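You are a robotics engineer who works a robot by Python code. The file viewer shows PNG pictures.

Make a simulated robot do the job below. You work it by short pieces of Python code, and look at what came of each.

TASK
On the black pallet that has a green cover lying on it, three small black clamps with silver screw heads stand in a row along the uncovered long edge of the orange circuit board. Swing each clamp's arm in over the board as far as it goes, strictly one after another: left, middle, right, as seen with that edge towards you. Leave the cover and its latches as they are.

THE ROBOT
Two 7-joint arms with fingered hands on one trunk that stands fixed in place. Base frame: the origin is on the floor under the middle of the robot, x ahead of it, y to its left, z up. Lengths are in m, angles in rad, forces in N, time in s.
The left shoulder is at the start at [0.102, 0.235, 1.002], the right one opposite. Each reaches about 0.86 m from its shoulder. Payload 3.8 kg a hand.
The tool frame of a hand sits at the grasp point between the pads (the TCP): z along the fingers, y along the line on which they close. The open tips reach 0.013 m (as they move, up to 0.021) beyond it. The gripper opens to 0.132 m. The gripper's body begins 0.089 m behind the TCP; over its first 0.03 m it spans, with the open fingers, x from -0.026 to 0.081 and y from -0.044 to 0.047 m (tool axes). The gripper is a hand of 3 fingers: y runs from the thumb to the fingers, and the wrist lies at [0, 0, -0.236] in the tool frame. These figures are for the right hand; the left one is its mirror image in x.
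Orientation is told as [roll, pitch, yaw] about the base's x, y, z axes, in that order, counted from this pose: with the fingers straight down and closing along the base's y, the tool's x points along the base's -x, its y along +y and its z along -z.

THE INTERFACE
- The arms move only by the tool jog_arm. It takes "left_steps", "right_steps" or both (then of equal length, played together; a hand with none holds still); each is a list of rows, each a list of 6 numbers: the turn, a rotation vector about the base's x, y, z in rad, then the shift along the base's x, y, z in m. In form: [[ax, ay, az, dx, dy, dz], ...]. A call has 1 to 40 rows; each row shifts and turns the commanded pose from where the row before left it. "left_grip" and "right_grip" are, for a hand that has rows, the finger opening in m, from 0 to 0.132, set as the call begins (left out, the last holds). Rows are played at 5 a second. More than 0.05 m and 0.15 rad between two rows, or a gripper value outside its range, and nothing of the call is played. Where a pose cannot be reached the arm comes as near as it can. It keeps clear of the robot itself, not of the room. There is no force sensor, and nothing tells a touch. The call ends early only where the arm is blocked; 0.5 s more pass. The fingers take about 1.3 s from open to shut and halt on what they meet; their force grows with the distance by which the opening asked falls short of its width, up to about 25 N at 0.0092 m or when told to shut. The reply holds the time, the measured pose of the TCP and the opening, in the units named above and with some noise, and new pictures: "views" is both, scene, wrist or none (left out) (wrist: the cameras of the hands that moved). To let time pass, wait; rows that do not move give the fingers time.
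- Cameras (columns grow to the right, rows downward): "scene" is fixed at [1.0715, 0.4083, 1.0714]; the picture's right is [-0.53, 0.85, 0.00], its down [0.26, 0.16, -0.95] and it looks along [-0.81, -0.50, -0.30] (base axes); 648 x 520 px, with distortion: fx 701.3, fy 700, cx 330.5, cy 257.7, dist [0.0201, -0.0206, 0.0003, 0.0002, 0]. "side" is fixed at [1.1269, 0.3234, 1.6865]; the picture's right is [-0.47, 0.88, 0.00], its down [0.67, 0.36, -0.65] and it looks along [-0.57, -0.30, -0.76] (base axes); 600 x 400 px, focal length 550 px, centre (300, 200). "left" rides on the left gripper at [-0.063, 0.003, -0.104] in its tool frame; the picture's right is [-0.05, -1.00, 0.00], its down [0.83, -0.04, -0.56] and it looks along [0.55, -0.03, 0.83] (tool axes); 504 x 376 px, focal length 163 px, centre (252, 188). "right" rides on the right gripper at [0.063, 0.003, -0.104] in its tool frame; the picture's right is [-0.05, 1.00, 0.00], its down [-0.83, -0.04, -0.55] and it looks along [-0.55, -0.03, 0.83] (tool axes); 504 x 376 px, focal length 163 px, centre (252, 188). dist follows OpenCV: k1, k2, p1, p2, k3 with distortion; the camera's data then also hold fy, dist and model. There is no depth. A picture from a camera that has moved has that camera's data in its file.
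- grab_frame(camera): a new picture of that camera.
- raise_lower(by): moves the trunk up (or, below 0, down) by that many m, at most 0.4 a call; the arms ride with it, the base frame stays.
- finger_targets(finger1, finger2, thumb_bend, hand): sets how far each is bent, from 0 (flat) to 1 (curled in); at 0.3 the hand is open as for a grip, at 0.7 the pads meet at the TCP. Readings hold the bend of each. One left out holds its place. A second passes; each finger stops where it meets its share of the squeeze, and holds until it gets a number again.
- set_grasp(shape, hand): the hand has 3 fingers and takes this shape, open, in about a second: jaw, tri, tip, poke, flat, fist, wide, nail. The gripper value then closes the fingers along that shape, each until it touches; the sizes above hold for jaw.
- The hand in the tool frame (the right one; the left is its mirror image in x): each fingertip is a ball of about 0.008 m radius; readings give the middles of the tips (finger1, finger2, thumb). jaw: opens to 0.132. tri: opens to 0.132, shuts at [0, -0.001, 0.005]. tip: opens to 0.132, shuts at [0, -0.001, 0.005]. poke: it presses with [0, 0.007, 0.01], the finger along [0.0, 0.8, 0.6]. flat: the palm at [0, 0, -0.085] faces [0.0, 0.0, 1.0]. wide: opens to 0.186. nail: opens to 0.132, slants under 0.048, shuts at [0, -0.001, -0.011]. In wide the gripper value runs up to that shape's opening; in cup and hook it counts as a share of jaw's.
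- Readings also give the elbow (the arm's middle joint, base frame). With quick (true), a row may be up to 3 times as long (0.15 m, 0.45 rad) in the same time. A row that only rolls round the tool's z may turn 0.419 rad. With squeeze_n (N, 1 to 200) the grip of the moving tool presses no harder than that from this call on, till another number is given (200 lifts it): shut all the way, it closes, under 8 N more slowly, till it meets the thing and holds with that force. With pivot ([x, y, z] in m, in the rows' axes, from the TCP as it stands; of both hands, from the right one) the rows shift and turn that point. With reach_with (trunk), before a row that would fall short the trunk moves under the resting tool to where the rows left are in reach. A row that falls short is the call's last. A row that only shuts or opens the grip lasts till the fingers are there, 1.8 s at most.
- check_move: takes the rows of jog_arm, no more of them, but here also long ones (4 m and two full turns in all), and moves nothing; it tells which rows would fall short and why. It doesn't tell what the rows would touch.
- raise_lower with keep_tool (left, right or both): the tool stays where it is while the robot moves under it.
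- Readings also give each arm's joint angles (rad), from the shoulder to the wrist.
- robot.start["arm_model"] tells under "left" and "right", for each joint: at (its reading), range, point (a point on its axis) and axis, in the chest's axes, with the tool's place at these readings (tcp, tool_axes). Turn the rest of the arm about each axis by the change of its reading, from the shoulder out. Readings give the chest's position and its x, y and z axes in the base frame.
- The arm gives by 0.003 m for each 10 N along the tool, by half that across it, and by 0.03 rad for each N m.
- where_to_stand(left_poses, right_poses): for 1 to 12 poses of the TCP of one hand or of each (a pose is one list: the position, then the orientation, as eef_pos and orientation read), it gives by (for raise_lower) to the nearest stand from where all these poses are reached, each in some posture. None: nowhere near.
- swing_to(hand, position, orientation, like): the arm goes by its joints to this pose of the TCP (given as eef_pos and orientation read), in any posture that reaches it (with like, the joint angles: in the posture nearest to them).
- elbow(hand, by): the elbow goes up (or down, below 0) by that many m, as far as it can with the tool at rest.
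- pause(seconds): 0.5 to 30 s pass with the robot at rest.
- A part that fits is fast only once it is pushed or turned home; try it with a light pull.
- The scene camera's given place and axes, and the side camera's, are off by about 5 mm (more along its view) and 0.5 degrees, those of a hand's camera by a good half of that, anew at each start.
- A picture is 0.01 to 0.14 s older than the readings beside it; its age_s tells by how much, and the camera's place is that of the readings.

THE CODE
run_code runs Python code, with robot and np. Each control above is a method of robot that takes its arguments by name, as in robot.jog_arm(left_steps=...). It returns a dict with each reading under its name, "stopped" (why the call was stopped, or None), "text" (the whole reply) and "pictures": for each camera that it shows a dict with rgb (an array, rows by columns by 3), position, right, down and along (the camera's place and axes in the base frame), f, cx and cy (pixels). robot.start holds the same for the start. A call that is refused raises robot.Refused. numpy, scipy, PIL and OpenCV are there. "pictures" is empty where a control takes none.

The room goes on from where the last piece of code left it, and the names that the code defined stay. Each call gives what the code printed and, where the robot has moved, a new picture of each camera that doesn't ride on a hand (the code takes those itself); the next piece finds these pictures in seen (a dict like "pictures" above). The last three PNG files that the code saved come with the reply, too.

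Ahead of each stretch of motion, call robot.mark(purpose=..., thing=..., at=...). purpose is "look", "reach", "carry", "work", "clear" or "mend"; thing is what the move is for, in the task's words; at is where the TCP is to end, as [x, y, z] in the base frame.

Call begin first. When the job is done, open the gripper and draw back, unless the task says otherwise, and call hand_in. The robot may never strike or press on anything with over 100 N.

Request:
begin()

```text
The code runs in /workdir/runs/start0.
time: 0.0
left_eef_pos: [0.555, 0.2914, 0.9051]
left_orientation: [0.0, 0.001, -0.001]
left_width: 0.1318
left_shape: jaw
left_bend: [0.3, 0.3, 0.3]
left_fingertips: [[-0.0113, 0.0749, 0.0052], [0.012, 0.0741, 0.0053], [-0.0005, -0.075, 0.0041]]
left_joint angles: [1.895, 1.306, -0.859, 1.583, -1.485, 1.925, -0.819]
left_elbow: [0.3328, 0.4592, 1.0389]
right_eef_pos: [0.5748, -0.1825, 0.9379]
right_orientation: [0.001, -0.003, 0.001]
right_width: 0.132
right_shape: jaw
right_bend: [0.3, 0.3, 0.3]
right_fingertips: [[0.012, 0.0743, 0.0045], [-0.0117, 0.0737, 0.005], [-0.0002, -0.0754, 0.004]]
right_joint angles: [2.065, 1.018, -0.892, 1.445, -1.525, 2.004, 2.494]
right_elbow: [0.3898, -0.3815, 1.0491]
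trunk travel left (down, up): [-0.3, 0.182]
chest position: [0.0547, -0.0012, 1.0012]
chest axes: [[0.8433, -0.0002, -0.5375], [0.0002, 1.0, 0.0], [0.5375, -0.0001, 0.8433]]
at 0 s; pictures: scene, side
```

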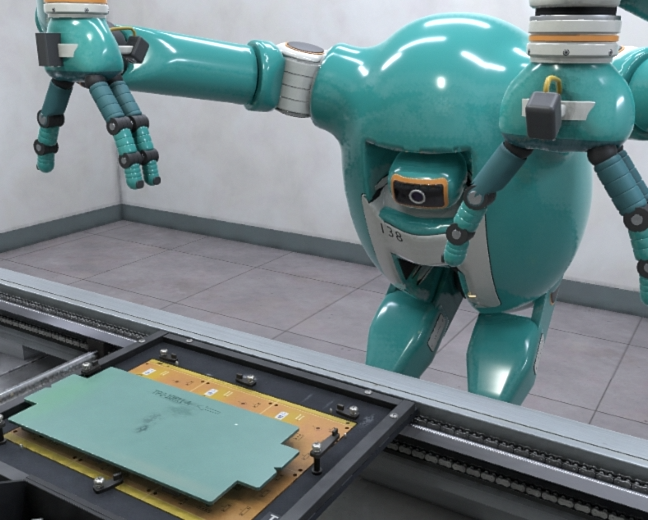

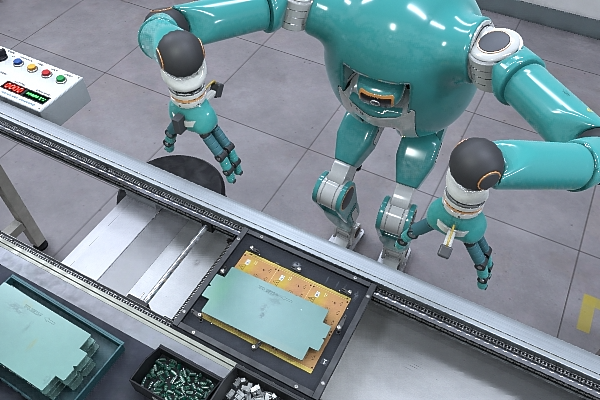

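```python
from PIL import Image
import cv2, json
print(robot.start.keys())
P={}
for c in ['scene','side','left','right']:
    r=robot.grab_frame(camera=c)
    p=r['pictures'][c]; P[c]=p
    print(c,{k:v for k,v in p.items() if k!='rgb'})
    Image.fromarray(p['rgb']).save(f'{c}0.png')
def crop(im,box,s,name):
    a=Image.fromarray(im).crop(box); a=a.resize((int(a.width*s),int(a.height*s)),Image.BICUBIC); a.save(name)
crop(P['scene']['rgb'],(120,320,420,520),4,'a.png')
crop(P['side']['rgb'],(180,220,390,400),5,'b.png')
Image.fromarray(np.hstack([P['left']['rgb'],P['right']['rgb']])).resize((1512,564),Image.BICUBIC).save('c.png')
print(robot.start['arm_model'])
```

```text
dict_keys(['stopped', 'text', 'time', 'left_eef_pos', 'left_orientation', 'left_width', 'left_shape', 'left_bend', 'left_fingertips', 'left_joint angles', 'left_elbow', 'right_eef_pos', 'right_orientation', 'right_width', 'right_shape', 'right_bend', 'right_fingertips', 'right_joint angles', 'right_elbow', 'trunk travel left (down, up)', 'chest position', 'chest axes', 'pictures', 'arm_model'])
scene {'position': array([1.0715, 0.4083, 1.0714]), 'right': array([-0.5257,  0.8507,  0.    ]), 'down': array([ 0.256 ,  0.1582, -0.9537]), 'along': array([-0.8112, -0.5013, -0.3009]), 'f': 701.3, 'cx': 330.5, 'cy': 257.7, 'fy': 700.0, 'dist': array([ 0.0201, -0.0206,  0.0003,  0.0002,  0.    ]), 'model': 'radial', 'age_s': 0.048}
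side {'position': array([1.1269, 0.3234, 1.6865]), 'right': array([-0.4703,  0.8825,  0.    ]), 'down': array([ 0.6741,  0.3592, -0.6454]), 'along': array([-0.5696, -0.3036, -0.7638]), 'f': 549.5, 'cx': 300.0, 'cy': 200.0, 'age_s': 0.051}
left {'position': array([0.6198, 0.2943, 1.0115]), 'right': array([ 5.170e-02, -9.987e-01,  8.000e-04]), 'down': array([-0.8304, -0.0426,  0.5555]), 'along': array([-0.5548, -0.0294, -0.8315]), 'f': 163.2, 'cx': 252.0, 'cy': 188.0, 'age_s': 0.023}
right {'position': array([ 0.5135, -0.177 ,  1.0446]), 'right': array([ 5.210e-02,  9.986e-01, -3.000e-04]), 'down': array([ 0.8303, -0.0432,  0.5557]), 'along': array([ 0.5549, -0.0292, -0.8314]), 'f': 163.2, 'cx': 252.0, 'cy': 188.0, 'age_s': 0.029}
{'left': {'at': [1.89508, 1.30481, -0.85835, 1.58214, -1.48615, 1.9258, -0.81891], 'range': [[-1.15192, 2.96706], [-0.40143, 2.56563], [-2.56563, 2.56563], [0.03491, 2.51327], [-2.86234, 2.86234], [-2.00713, 2.00713], [-3.00197, 3.00197]], 'point': [[0.02, 0.1739, 0.0], [0.0393, 0.235, 0.0257], [0.0885, 0.3081, 0.0656], [0.215, 0.46, 0.1784], [0.2674, 0.4212, 0.2539], [0.3466, 0.2918, 0.3878], [0.3762, 0.2918, 0.3414]], 'axis': [[0.0, -0.9553, -0.2955], [-0.3186, -0.2801, 0.9056], [-0.5084, -0.7559, -0.4126], [0.7641, -0.1749, -0.621], [-0.3914, 0.6395, -0.6617], [0.5756, 0.7312, 0.3662], [-0.5372, 0.0005, 0.8435]], 'slides': [False, False, False, False, False, False, False], 'tcp': [0.4736, 0.2917, 0.1884], 'tool_axes': [[-0.8435, -0.0011, -0.5372], [-0.0006, 1.0, -0.001], [0.5372, -0.0005, -0.8435]]}, 'right': {'at': [2.0642, 1.0177, -0.89221, 1.44566, -1.52472, 2.00434, 2.49408], 'range': [[-1.15192, 2.96706], [-0.40143, 2.56563], [-2.56563, 2.56563], [0.03491, 2.51327], [-2.86234, 2.86234], [-2.00713, 2.00713], [-3.00197, 3.00197]], 'point':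 [[0.02, -0.1739, 0.0], [0.038, -0.234, 0.0287], [0.1021, -0.2846, 0.0805], [0.2564, -0.3791, 0.2186], [0.2977, -0.3284, 0.2939], [0.3453, -0.182, 0.4252], [0.3749, -0.182, 0.3789]], 'axis': [[0.0, -0.9553, 0.2955], [0.4736, -0.2603, -0.8414], [0.6635, -0.5229, 0.5352], [-0.7323, -0.3069, 0.6079], [0.2352, 0.7238, 0.6487], [-0.6721, 0.6033, -0.4293], [0.5383, 0.0, -0.8427]], 'slides': [False, False, False, False, False, False, False], 'tcp': [0.4726, -0.182, 0.226], 'tool_axes': [[-0.8427, 0.0001, -0.5383], [0.0001, 1.0, 0.0001], [0.5383, 0.0, -0.8427]]}}
at 0 s; pictures: a.png, b.png, c.png
```

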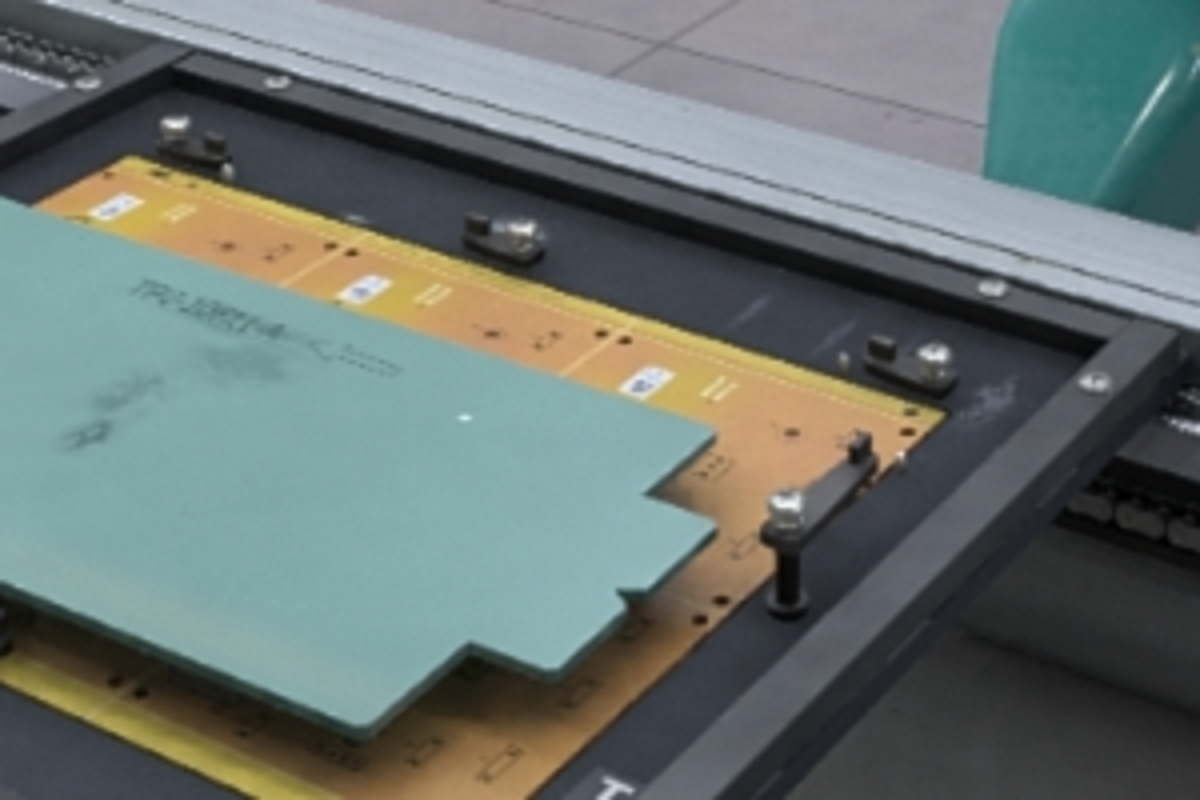

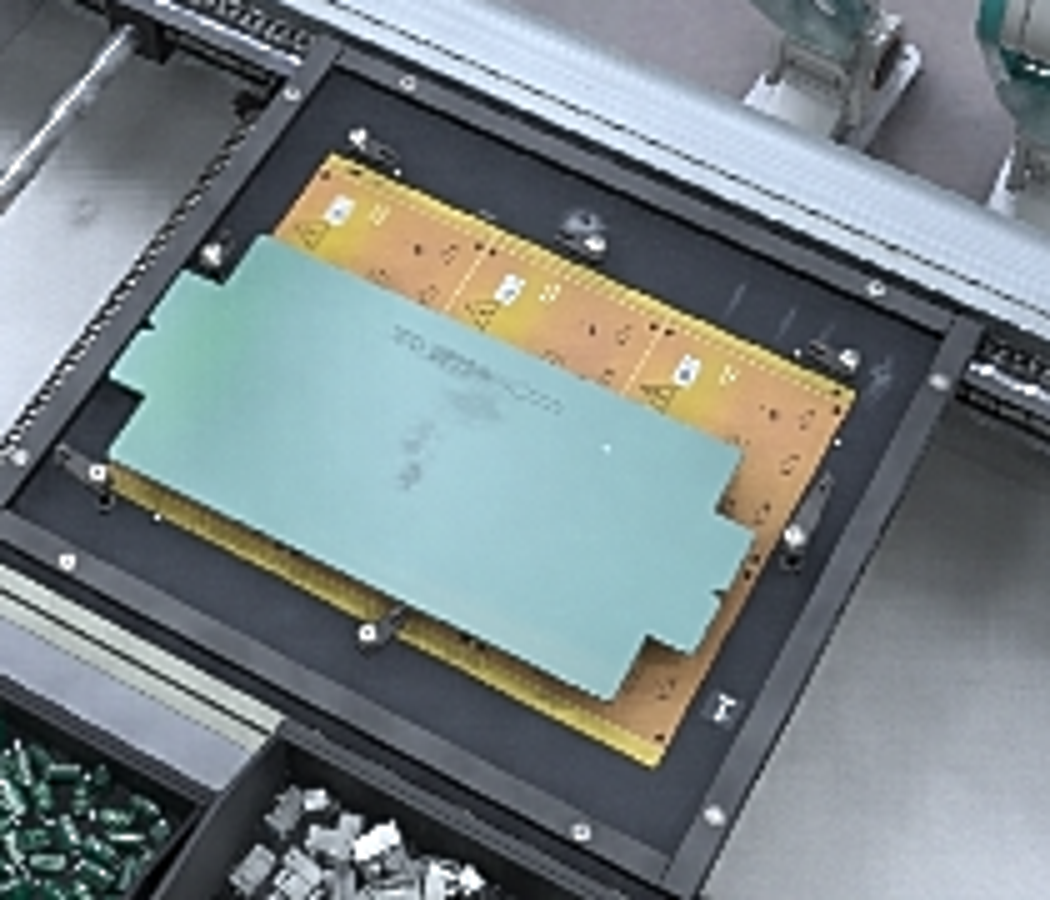

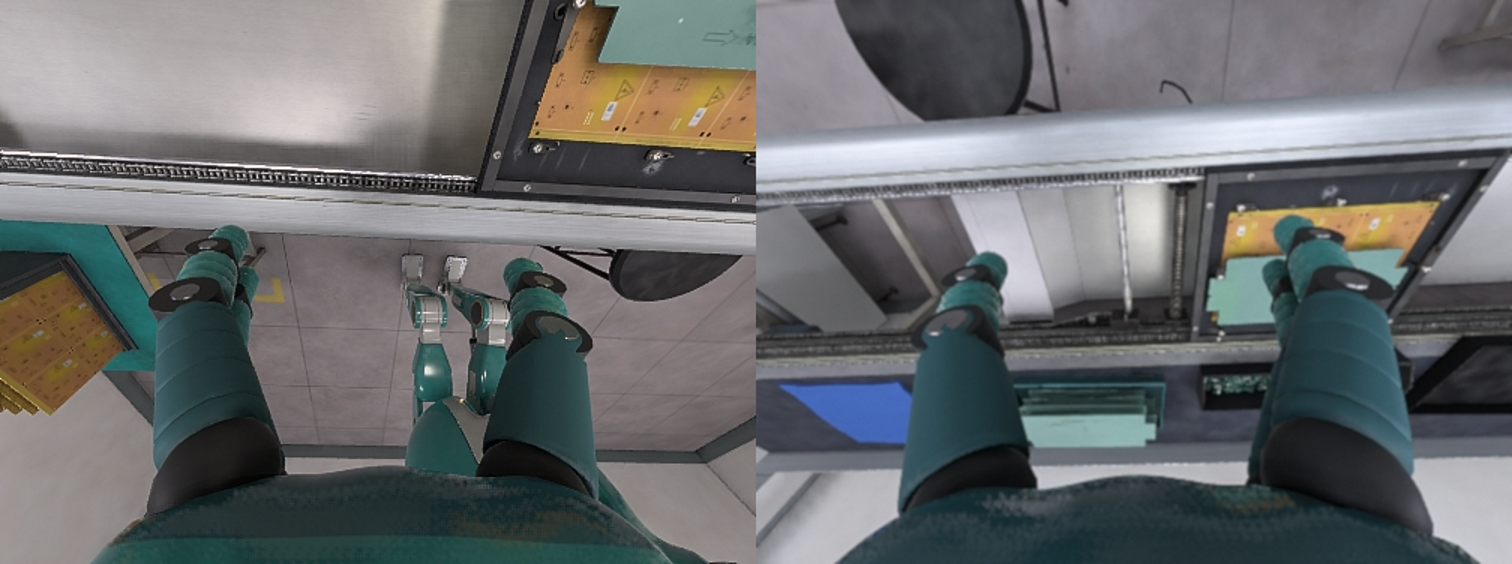

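```python
def avg(c,n=8):
    ims=[];ps=[]
    for i in range(n):
        p=robot.grab_frame(camera=c)['pictures'][c]; ims.append(p['rgb'].astype(float)); ps.append(p)
    q=dict(ps[-1]); q['rgb']=np.clip(np.mean(ims,0),0,255).astype(np.uint8)
    for k in ['position','right','down','along']:
        q[k]=np.mean([np.array(p[k]) for p in ps],0)
    return q
A0={c:avg(c) for c in ['scene','side','left','right']}
from PIL import ImageDraw
def zoom(im,cx,cy,hw,hh,s,gamma=0.7,grid=10):
    x0,y0=int(cx-hw),int(cy-hh)
    a=Image.fromarray((255*(im/255.)**gamma).astype(np.uint8)).crop((x0,y0,x0+2*hw,y0+2*hh)).resize((2*hw*s,2*hh*s),Image.LANCZOS)
    d=ImageDraw.Draw(a)
    for x in range(x0,x0+2*hw):
        if x%grid==0:
            X=(x-x0+0.5)*s; d.line([(X,0),(X,8)],fill=(255,0,0)); d.text((X+2,8),str(x),fill=(255,255,0))
    for y in range(y0,y0+2*hh):
        if y%grid==0:
            Y=(y-y0+0.5)*s; d.line([(0,Y),(8,Y)],fill=(255,0,0)); d.text((10,Y-4),str(y),fill=(255,255,0))
    return np.array(a)
im=A0['scene']['rgb']
Image.fromarray(np.hstack([zoom(im,168,357,22,18,12),zoom(im,246,380,22,18,12),zoom(im,346,411,22,18,12)])).save('a.png')
im=A0['side']['rgb']
Image.fromarray(np.hstack([zoom(im,255,250,14,12,18),zoom(im,296,267,14,12,18),zoom(im,346,291,14,12,18)])).save('b.png')
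im=A0['left']['rgb']
Image.fromarray(zoom(im,420,100,84,40,9)).save('c.png')
```

```text
at 0 s; pictures: a.png, b.png, c.png
```

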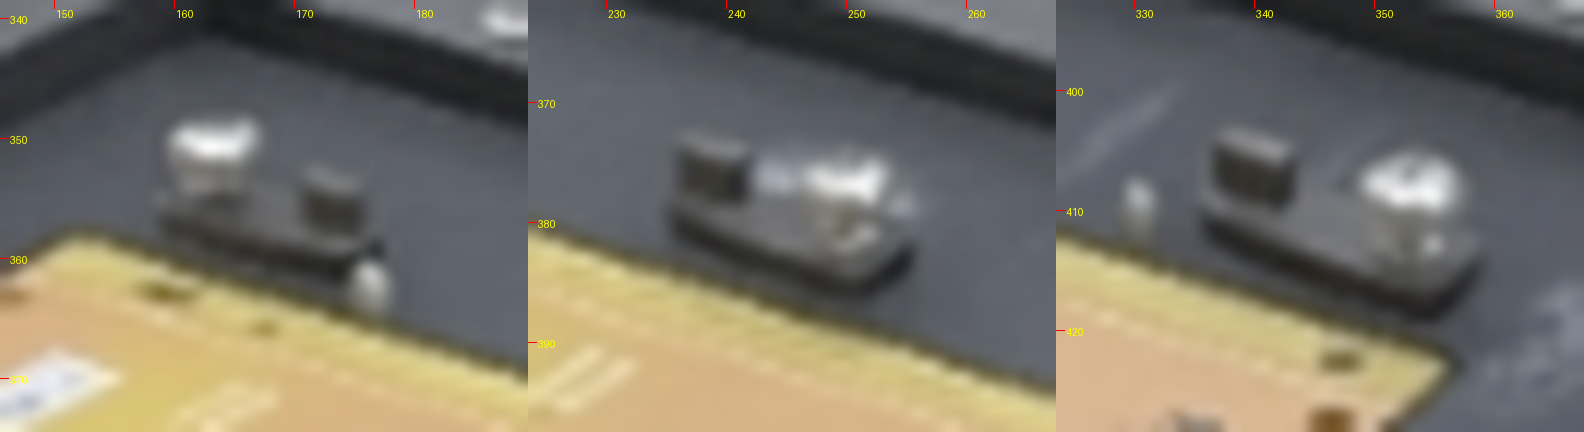

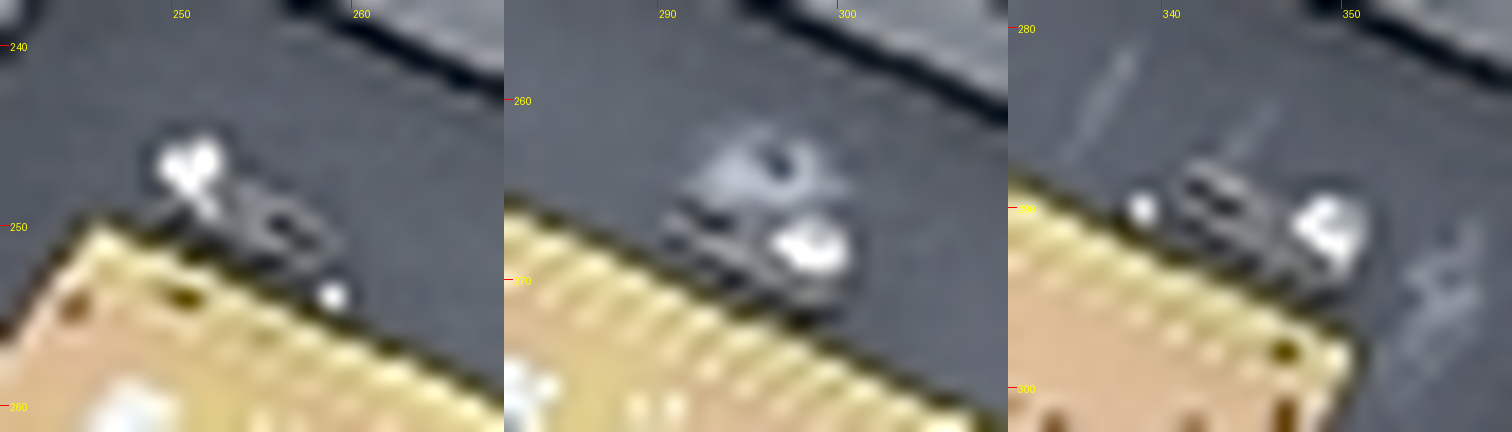

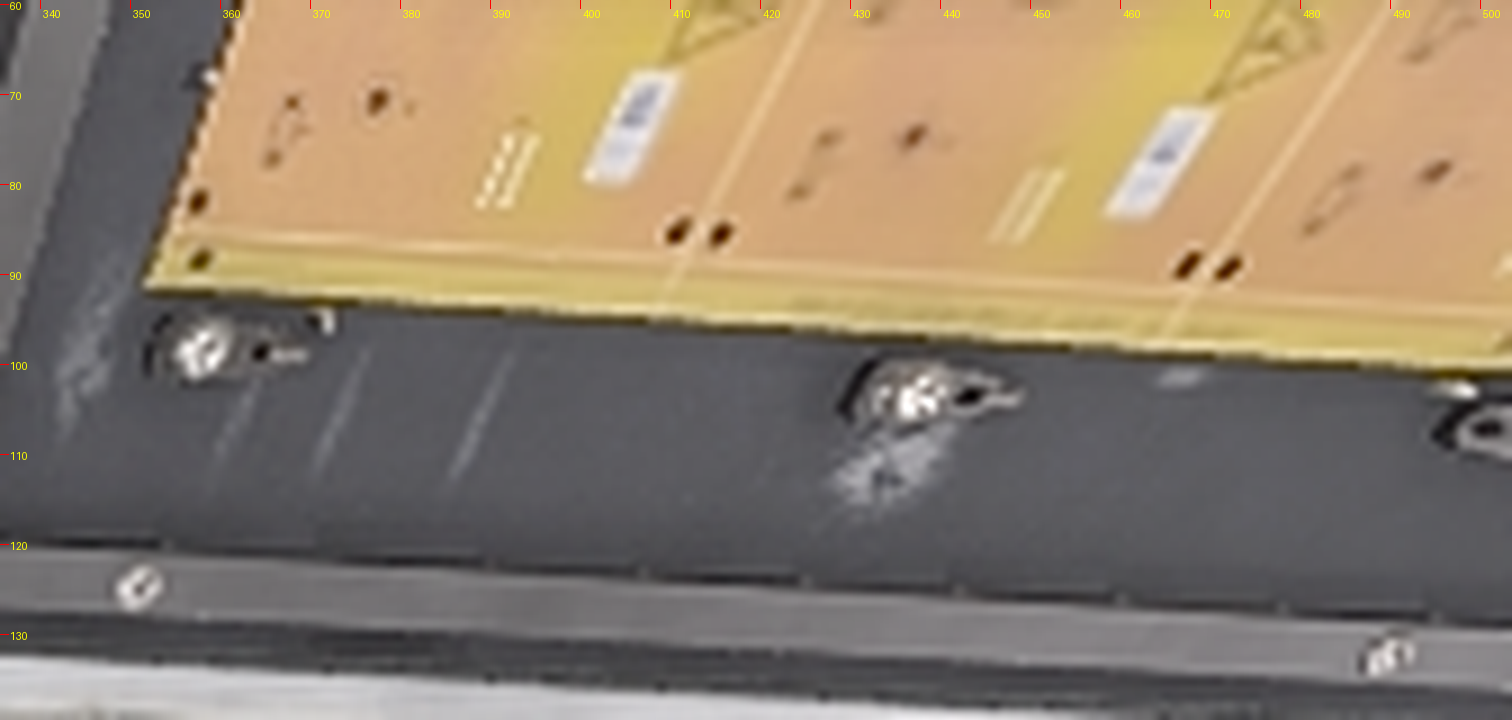

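```python
Image.fromarray(zoom(A0['scene']['rgb'],270,420,160,100,5,0.8)).save('a.png')
Image.fromarray(zoom(A0['side']['rgb'],285,310,105,90,7,0.8)).save('b.png')
Image.fromarray(zoom(A0['right']['rgb'],400,160,104,70,7,0.8)).save('c.png')
```

```text
at 0 s; pictures: a.png, b.png, c.png
```

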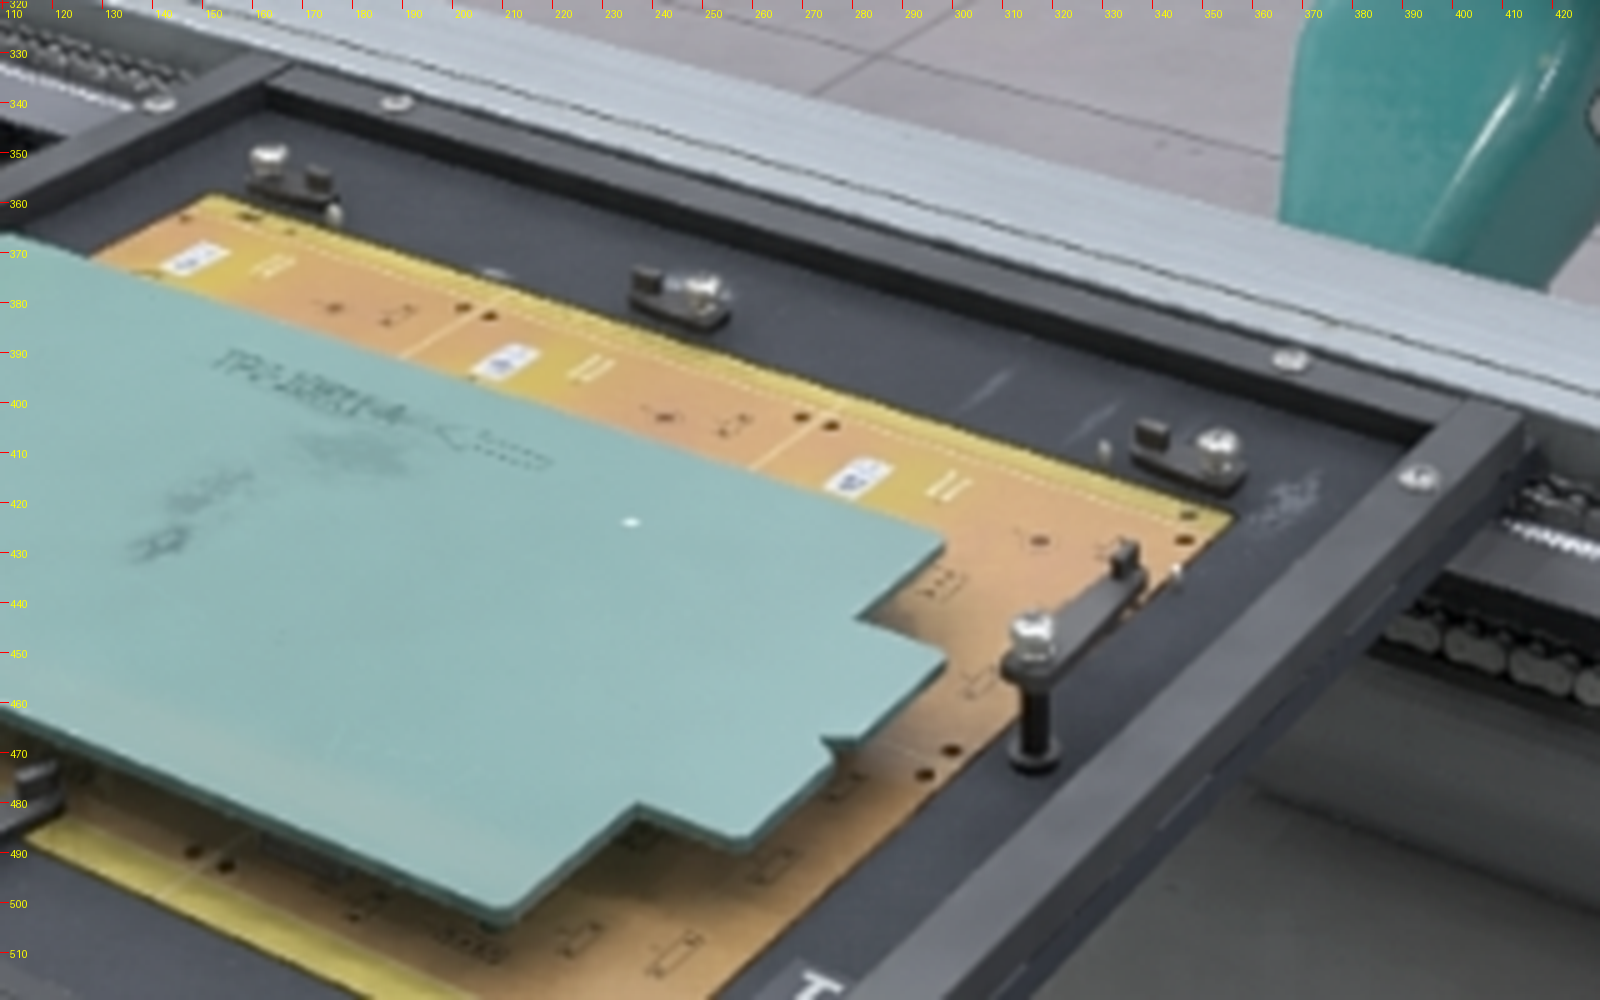

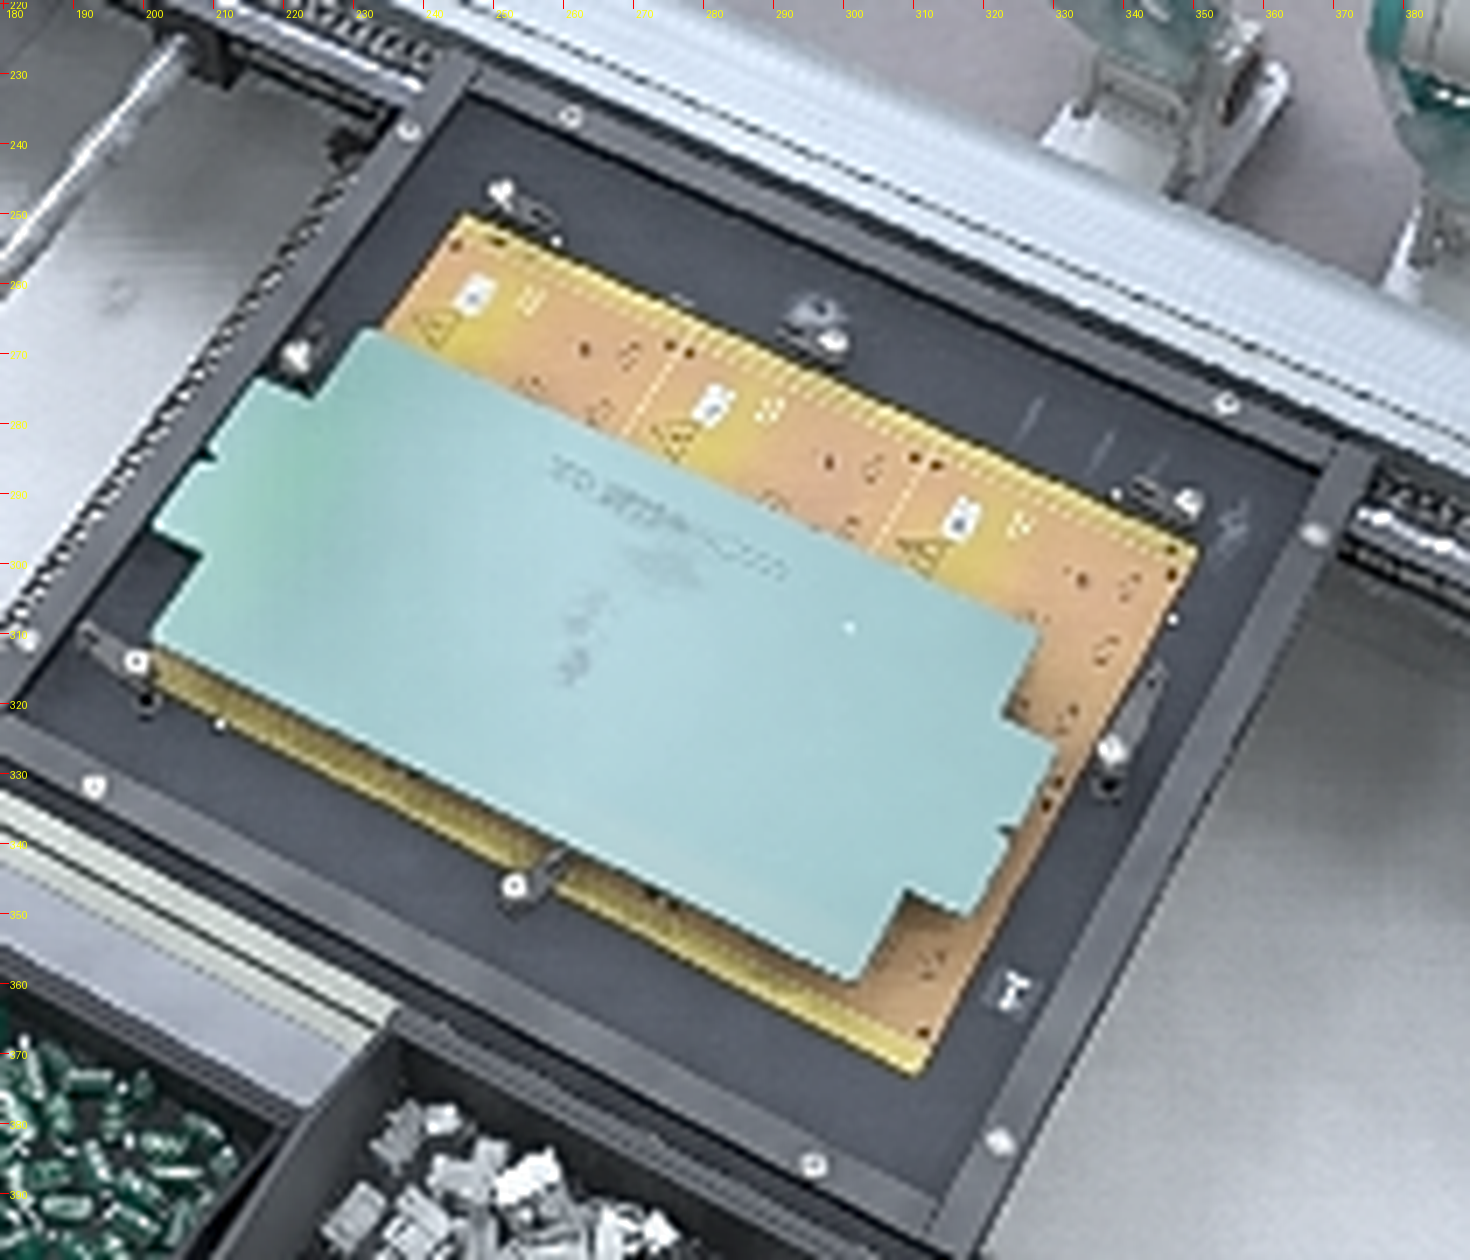

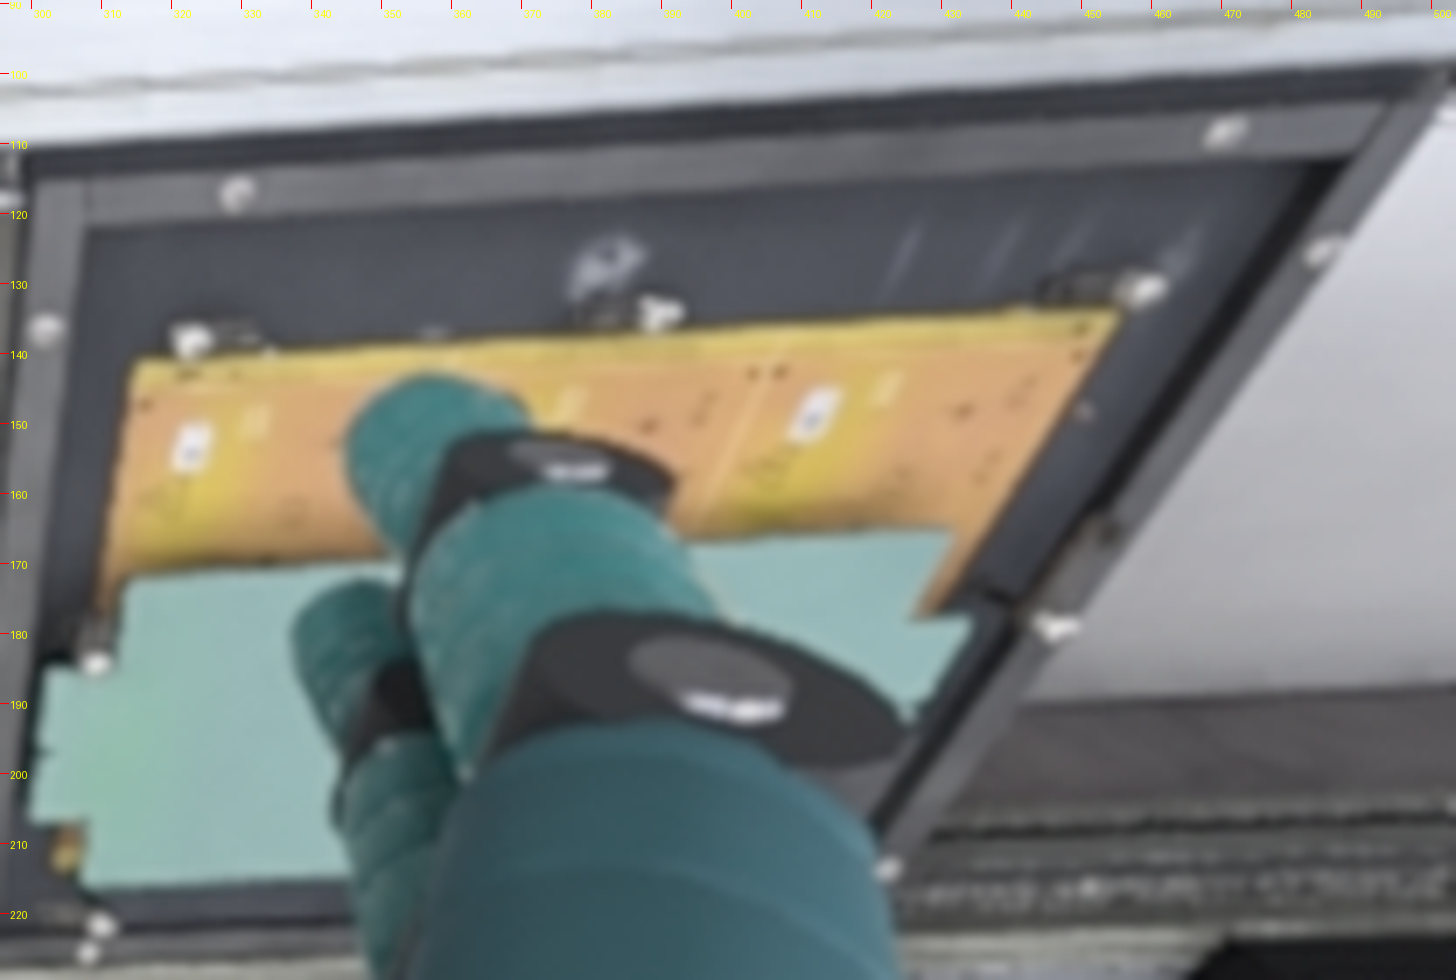

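```python
from scipy.optimize import least_squares
from scipy.spatial.transform import Rotation as Rot
def camR(p):
    M=np.array([p['right'],p['down'],p['along']],float).T
    U,_,Vt=np.linalg.svd(M); return U@Vt
def corr(p,d):
    R=camR(p); return np.array(p['position'])+R@d[:3], R@Rot.from_rotvec(d[3:]).as_matrix()
def proj(p,X,d=np.zeros(6)):
    t,R=corr(p,d); q=(np.atleast_2d(X)-t)@R
    x=q[:,0]/q[:,2]; y=q[:,1]/q[:,2]
    if p.get('dist') is not None:
        k1,k2,p1,p2,k3=p['dist']; r2=x*x+y*y; k=1+k1*r2+k2*r2**2+k3*r2**3
        x,y=x*k+2*p1*x*y+p2*(r2+2*x*x), y*k+p1*(r2+2*y*y)+2*p2*x*y
    return np.stack([p['f']*x+p['cx']-0.5,p.get('fy',p['f'])*y+p['cy']-0.5],1).squeeze()
obs={
'scene':dict(Rs=(141.3,340.3),Rf=(188.9,339.9),Lf=(367.7,391.3),Ls=(393.1,415.1),cR=(151.1,358.1),cL=(357.1,422.7),L1=(347.1,422.5),L2=(346.5,427.5),LMa=(275.7,404.7),LMb=(269.9,402.9),MRa=(207.5,382.7),MRb=(202.1,380.9),hR=(146.7,363.1),dL=(317.5,427.7),dM=(242.7,402.9),dR=(176.5,381.1),w=(235.7,423.9),cov=(298.5,427.7),lat=(316.1,445.1),
  sL=(353.1,407.6),sM=(250.0,376.4),sR=(163.2,350.3),tL=(340.0,404.2),tM=(239.0,373.2),tR=(173.3,353.5),pL=(330.3,408.3),pR=(176.3,361.2)),
'side':dict(Rs=(237.9,238.2),Rf=(261.1,236.1),Lf=(354.8,277.1),Ls=(367.4,295.6),cR=(245.8,249.9),cL=(350.6,297.8),L1=(346.9,298.1),L2=(346.9,301.6),LMa=(313.4,285.9),LMb=(310.1,284.8),MRa=(278.1,269.9),MRb=(275.2,268.8),hR=(244.6,254.5),dL=(334.1,302.4),dM=(297.9,285.5),dR=(263.1,269.4),w=(300.9,309.1),cov=(328.4,308.7),lat=(338.2,326.3),
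  sL=(349.4,290.9),sM=(298.6,268.1),sR=(251.0,246.5),tL=(343.3,288.3),tR=(257.2,249.2),pL=(339,290),pR=(259,253.8)),
'left':dict(Lf=(350.8,124.8),Rf=(489.7,132.5),cL=(351.4,91.5),L1=(357.7,88.4),L2=(357.5,81.9),LMa=(410.9,85.3),LMb=(415.6,85.6),MRa=(467.5,88.9),MRb=(472.1,89.3),dL=(377.5,70.6),dM=(436.9,74.6),dR=(495.1,78.5),
  sL=(358.2,98.4),sM=(437.7,103.4),tL=(367.5,98.8),tM=(446.8,103.8),pL=(371.8,94.8),pR=(498,102.6)),
'right':dict(Rf=(329.5,117.1),Rs=(302.1,136.4),Lf=(470.6,108.2),Ls=(484.6,125.2),cR=(314.5,140.9),cL=(455.8,133.6),L1=(449.9,136.5),L2=(449.5,140.4),LMa=(406.9,142.6),LMb=(403.2,142.9),hR=(316.4,147.4),dL=(433.1,148.2),dM=(388.2,150.4),cov=(431.3,164.8),lat=(446.3,179.0),
  sL=(459.2,130.6),sM=(389.8,134.0),sR=(322.8,137.8),pR=(334.1,139.3),pL=(441.9,133.4))}
views=[(c,A0[c],obs[c]) for c in obs]
def ba(views,extra=None):
    cams=['scene','side','left','right']
    names=sorted({n for v in views for n in v[2] if sum(n in u[2] for u in views)>=2})
    def res(x):
        D=x[:24].reshape(4,6); X=x[24:].reshape(-1,3); r=[]
        for c,p,o in views:
            ns=[n for n in o if n in names]
            uv=proj(p,X[[names.index(n) for n in ns]],D[cams.index(c)])
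            r.append(((uv-np.array([o[n] for n in ns]))/0.4).ravel())
        for i,c in enumerate(cams):
            k=1 if i<2 else 0.55
            r.append(D[i]/(k*np.array([.003,.003,.005,.005,.005,.005])))
        b=[names.index(n) for n in ['cR','cL','L1','L2','LMa','LMb','MRa','MRb','hR','dL','dM','dR']]
        r.append((X[b,2]-X[b,2].mean())/0.0002)
        if extra: r.append(extra(D,X,names))
        return np.concatenate(r)
    x0=np.concatenate([np.zeros(24),np.tile([0.5,0.05,0.75],len(names))])
    s=least_squares(res,x0,loss='soft_l1',x_scale=0.01)
    C=np.linalg.inv(s.jac.T@s.jac); sd=np.sqrt(np.diag(C))
    return dict(zip(cams,s.x[:24].reshape(4,6))),dict(zip(names,s.x[24:].reshape(-1,3))),dict(zip(names,sd[24:].reshape(-1,3))),s
D,X,SD,s=ba(views)
np.set_printoptions(precision=4,suppress=True,linewidth=150)
print(s.cost,len(s.fun))
for c in D: print(c,D[c])
for n in X: print(n,X[n],SD[n])
```

```text
15.789736034430241 218
scene [ 0.0019 -0.0006  0.0019 -0.0018  0.0105 -0.0015]
side [-0.0005  0.0013  0.0043 -0.0038  0.0006 -0.0007]
left [-0.0012  0.0009 -0.002  -0.0008  0.0019 -0.0003]
right [-0.0015  0.0004  0.0052 -0.0004 -0.0017  0.0011]
L1 [0.6167 0.1538 0.7611] [0.0016 0.0016 0.0024]
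L2 [0.6237 0.1572 0.7611] [0.0016 0.0016 0.0024]
LMa [0.6236 0.0855 0.7611] [0.0016 0.0016 0.0024]
LMb [0.6238 0.0792 0.7611] [0.0016 0.0016 0.0024]
Lf [0.5721 0.1494 0.7686] [0.0017 0.0016 0.0024]
Ls [0.5985 0.1875 0.7695] [0.0017 0.0017 0.0024]
MRa [0.6236 0.0077 0.7611] [0.0017 0.0018 0.0024]
MRb [0.6236 0.0011 0.7611] [0.0017 0.0018 0.0024]
Rf [ 0.5725 -0.0607  0.7685] [0.0017 0.0019 0.0024]
Rs [ 0.6006 -0.0999  0.7697] [0.0017 0.002  0.0024]
cL [0.6125 0.1608 0.7611] [0.0016 0.0016 0.0024]
cR [ 0.6128 -0.0748  0.761 ] [0.0017 0.002  0.0024]
cov [0.6625 0.1357 0.7743] [0.0017 0.0016 0.0024]
dL [0.6366 0.1369 0.7611] [0.0016 0.0016 0.0024]
dM [0.6365 0.059  0.7611] [0.0016 0.0017 0.0024]
dR [ 0.6365 -0.019   0.7611] [0.0017 0.0018 0.0024]
hR [ 0.6238 -0.07    0.7611] [0.0017 0.0019 0.0024]
lat [0.6886 0.1685 0.7835] [0.0017 0.0016 0.0023]
pL [0.61   0.1334 0.7647] [0.0017 0.0016 0.0024]
pR [ 0.6102 -0.0435  0.7643] [0.0017 0.0019 0.0024]
sL [0.6053 0.1531 0.7694] [0.0016 0.0016 0.0024]
sM [0.6052 0.0436 0.7691] [0.0017 0.0017 0.0024]
sR [ 0.6051 -0.0652  0.7688] [0.0017 0.0019 0.0024]
tL [0.6057 0.1404 0.7691] [0.0017 0.0016 0.0024]
tM [0.6055 0.031  0.7691] [0.0017 0.0018 0.0024]
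tR [ 0.6051 -0.0516  0.7687] [0.002  0.0022 0.0026]
w [0.6861 0.0915 0.7757] [0.0019 0.0018 0.0025]
at 0 s; pictures: none, as the robot has not moved
```

```python
robot.mark(purpose="reach",thing="left clamp's arm",at=[0.593,0.140,0.777])
r=robot.set_grasp(shape='poke',hand='left')
print(r['text'])
A1={c:avg(c,4) for c in ['scene','side','left']}
Image.fromarray(zoom(A1['scene']['rgb'],540,180,108,150,3,0.8,20)).save('a.png')
Image.fromarray(zoom(A1['side']['rgb'],450,240,70,70,6,0.8,20)).save('b.png')
Image.fromarray(A1['left']['rgb']).resize((1008,752),Image.BICUBIC).save('c.png')
```

```text
time: 1.6
left_eef_pos: [0.5549, 0.2915, 0.9051]
left_orientation: [0.0, 0.001, 0.001]
left_width: 0.0001
left_shape: poke
left_bend: [0.73, 0.73, 1.0]
left_fingertips: [[-0.012, 0.0139, -0.0179], [0.0117, 0.014, -0.0175], [-0.0009, 0.0253, -0.0148]]
left_joint angles: [1.895, 1.306, -0.859, 1.581, -1.485, 1.925, -0.819]
left_elbow: [0.3328, 0.4592, 1.0389]
right_eef_pos: [0.5748, -0.1824, 0.9379]
right_orientation: [0.001, -0.003, 0.001]
right_width: 0.132
right_shape: jaw
right_bend: [0.3, 0.3, 0.3]
right_fingertips: [[0.012, 0.0743, 0.0045], [-0.0117, 0.0737, 0.005], [-0.0002, -0.0754, 0.004]]
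right_joint angles: [2.065, 1.018, -0.892, 1.445, -1.525, 2.004, 2.494]
right_elbow: [0.3898, -0.3815, 1.0491]
trunk travel left (down, up): [-0.3, 0.182]
chest position: [0.0547, -0.0012, 1.0012]
chest axes: [[0.8432, 0.0, -0.5375], [0.0, 1.0, 0.0], [0.5375, 0.0, 0.8432]]
at 2 s; pictures: scene, side, a.png, b.png, c.png
```

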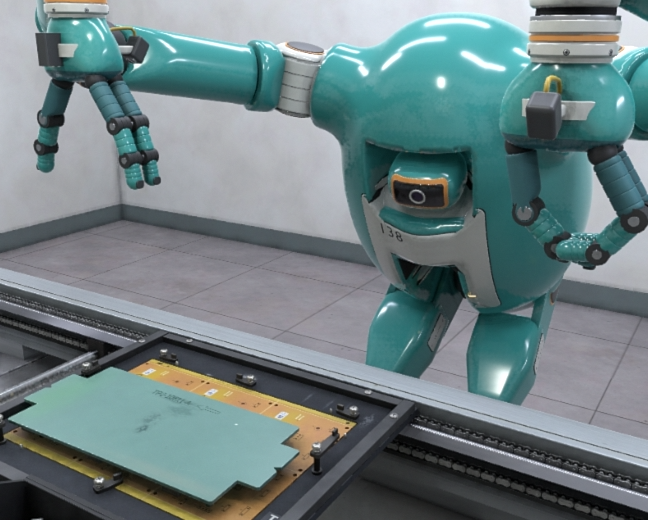

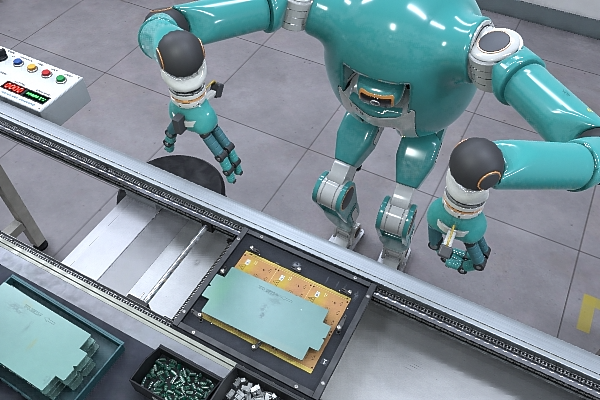

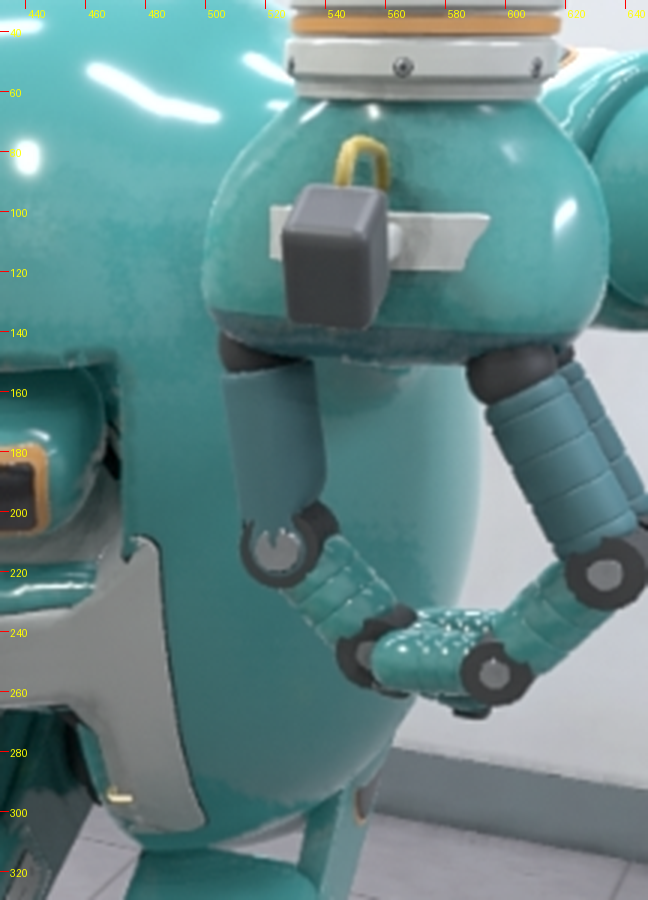

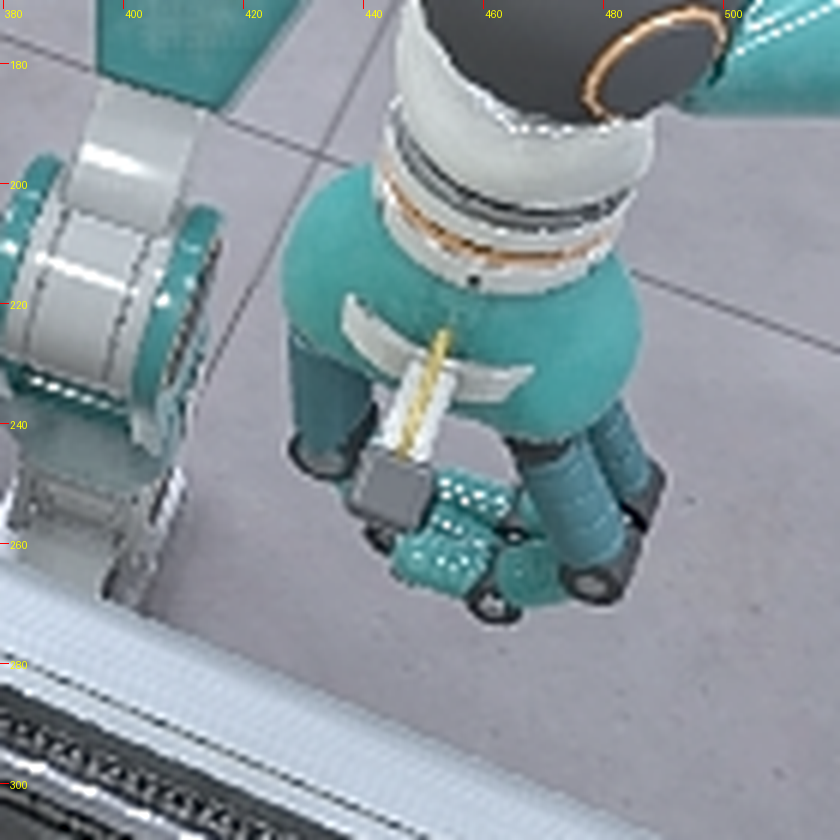

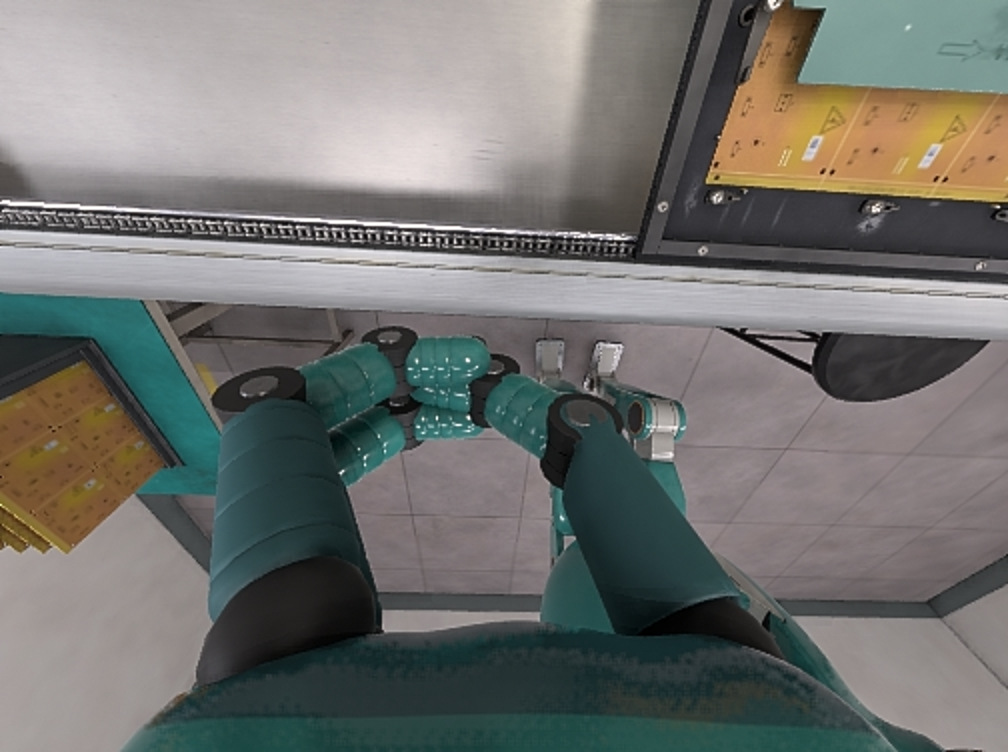

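```python
r=robot.grab_frame(camera='left')
print(r['text']); print(r.keys())
```

```text
taken
dict_keys(['stopped', 'text', 'taken', 'pictures'])
at 2 s; pictures: none, as the robot has not moved
```

```python
r=robot.finger_targets(thumb_bend=0.0,hand='left')
print(r['text'])
A1={c:avg(c,4) for c in ['scene','side','left']}
Image.fromarray(zoom(A1['scene']['rgb'],540,190,108,130,4,0.8,20)).save('a.png')
Image.fromarray(A1['left']['rgb']).resize((1008,752),Image.BICUBIC).save('c.png')
```

```text
time: 2.6
left_eef_pos: [0.5549, 0.2915, 0.9051]
left_orientation: [0.0, 0.001, 0.001]
left_width: 0.0021
left_shape: fingers
left_bend: [0.75, 0.75, 1.0]
left_fingertips: [[-0.0117, 0.0136, -0.0207], [0.0122, 0.0141, -0.0208], [0.0003, 0.0249, -0.0175]]
left_joint angles: [1.895, 1.306, -0.859, 1.583, -1.485, 1.925, -0.819]
left_elbow: [0.3328, 0.4592, 1.0389]
right_eef_pos: [0.5749, -0.1824, 0.9379]
right_orientation: [0.001, -0.003, 0.001]
right_width: 0.132
right_shape: jaw
right_bend: [0.3, 0.3, 0.3]
right_fingertips: [[0.012, 0.0743, 0.0045], [-0.0117, 0.0737, 0.005], [-0.0002, -0.0754, 0.004]]
right_joint angles: [2.065, 1.018, -0.892, 1.445, -1.525, 2.004, 2.494]
right_elbow: [0.3898, -0.3815, 1.0491]
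trunk travel left (down, up): [-0.3, 0.182]
chest position: [0.0547, -0.0012, 1.0012]
chest axes: [[0.8432, 0.0, -0.5375], [0.0, 1.0, 0.0], [0.5375, 0.0, 0.8432]]
at 3 s; pictures: scene, side, a.png, c.png
```

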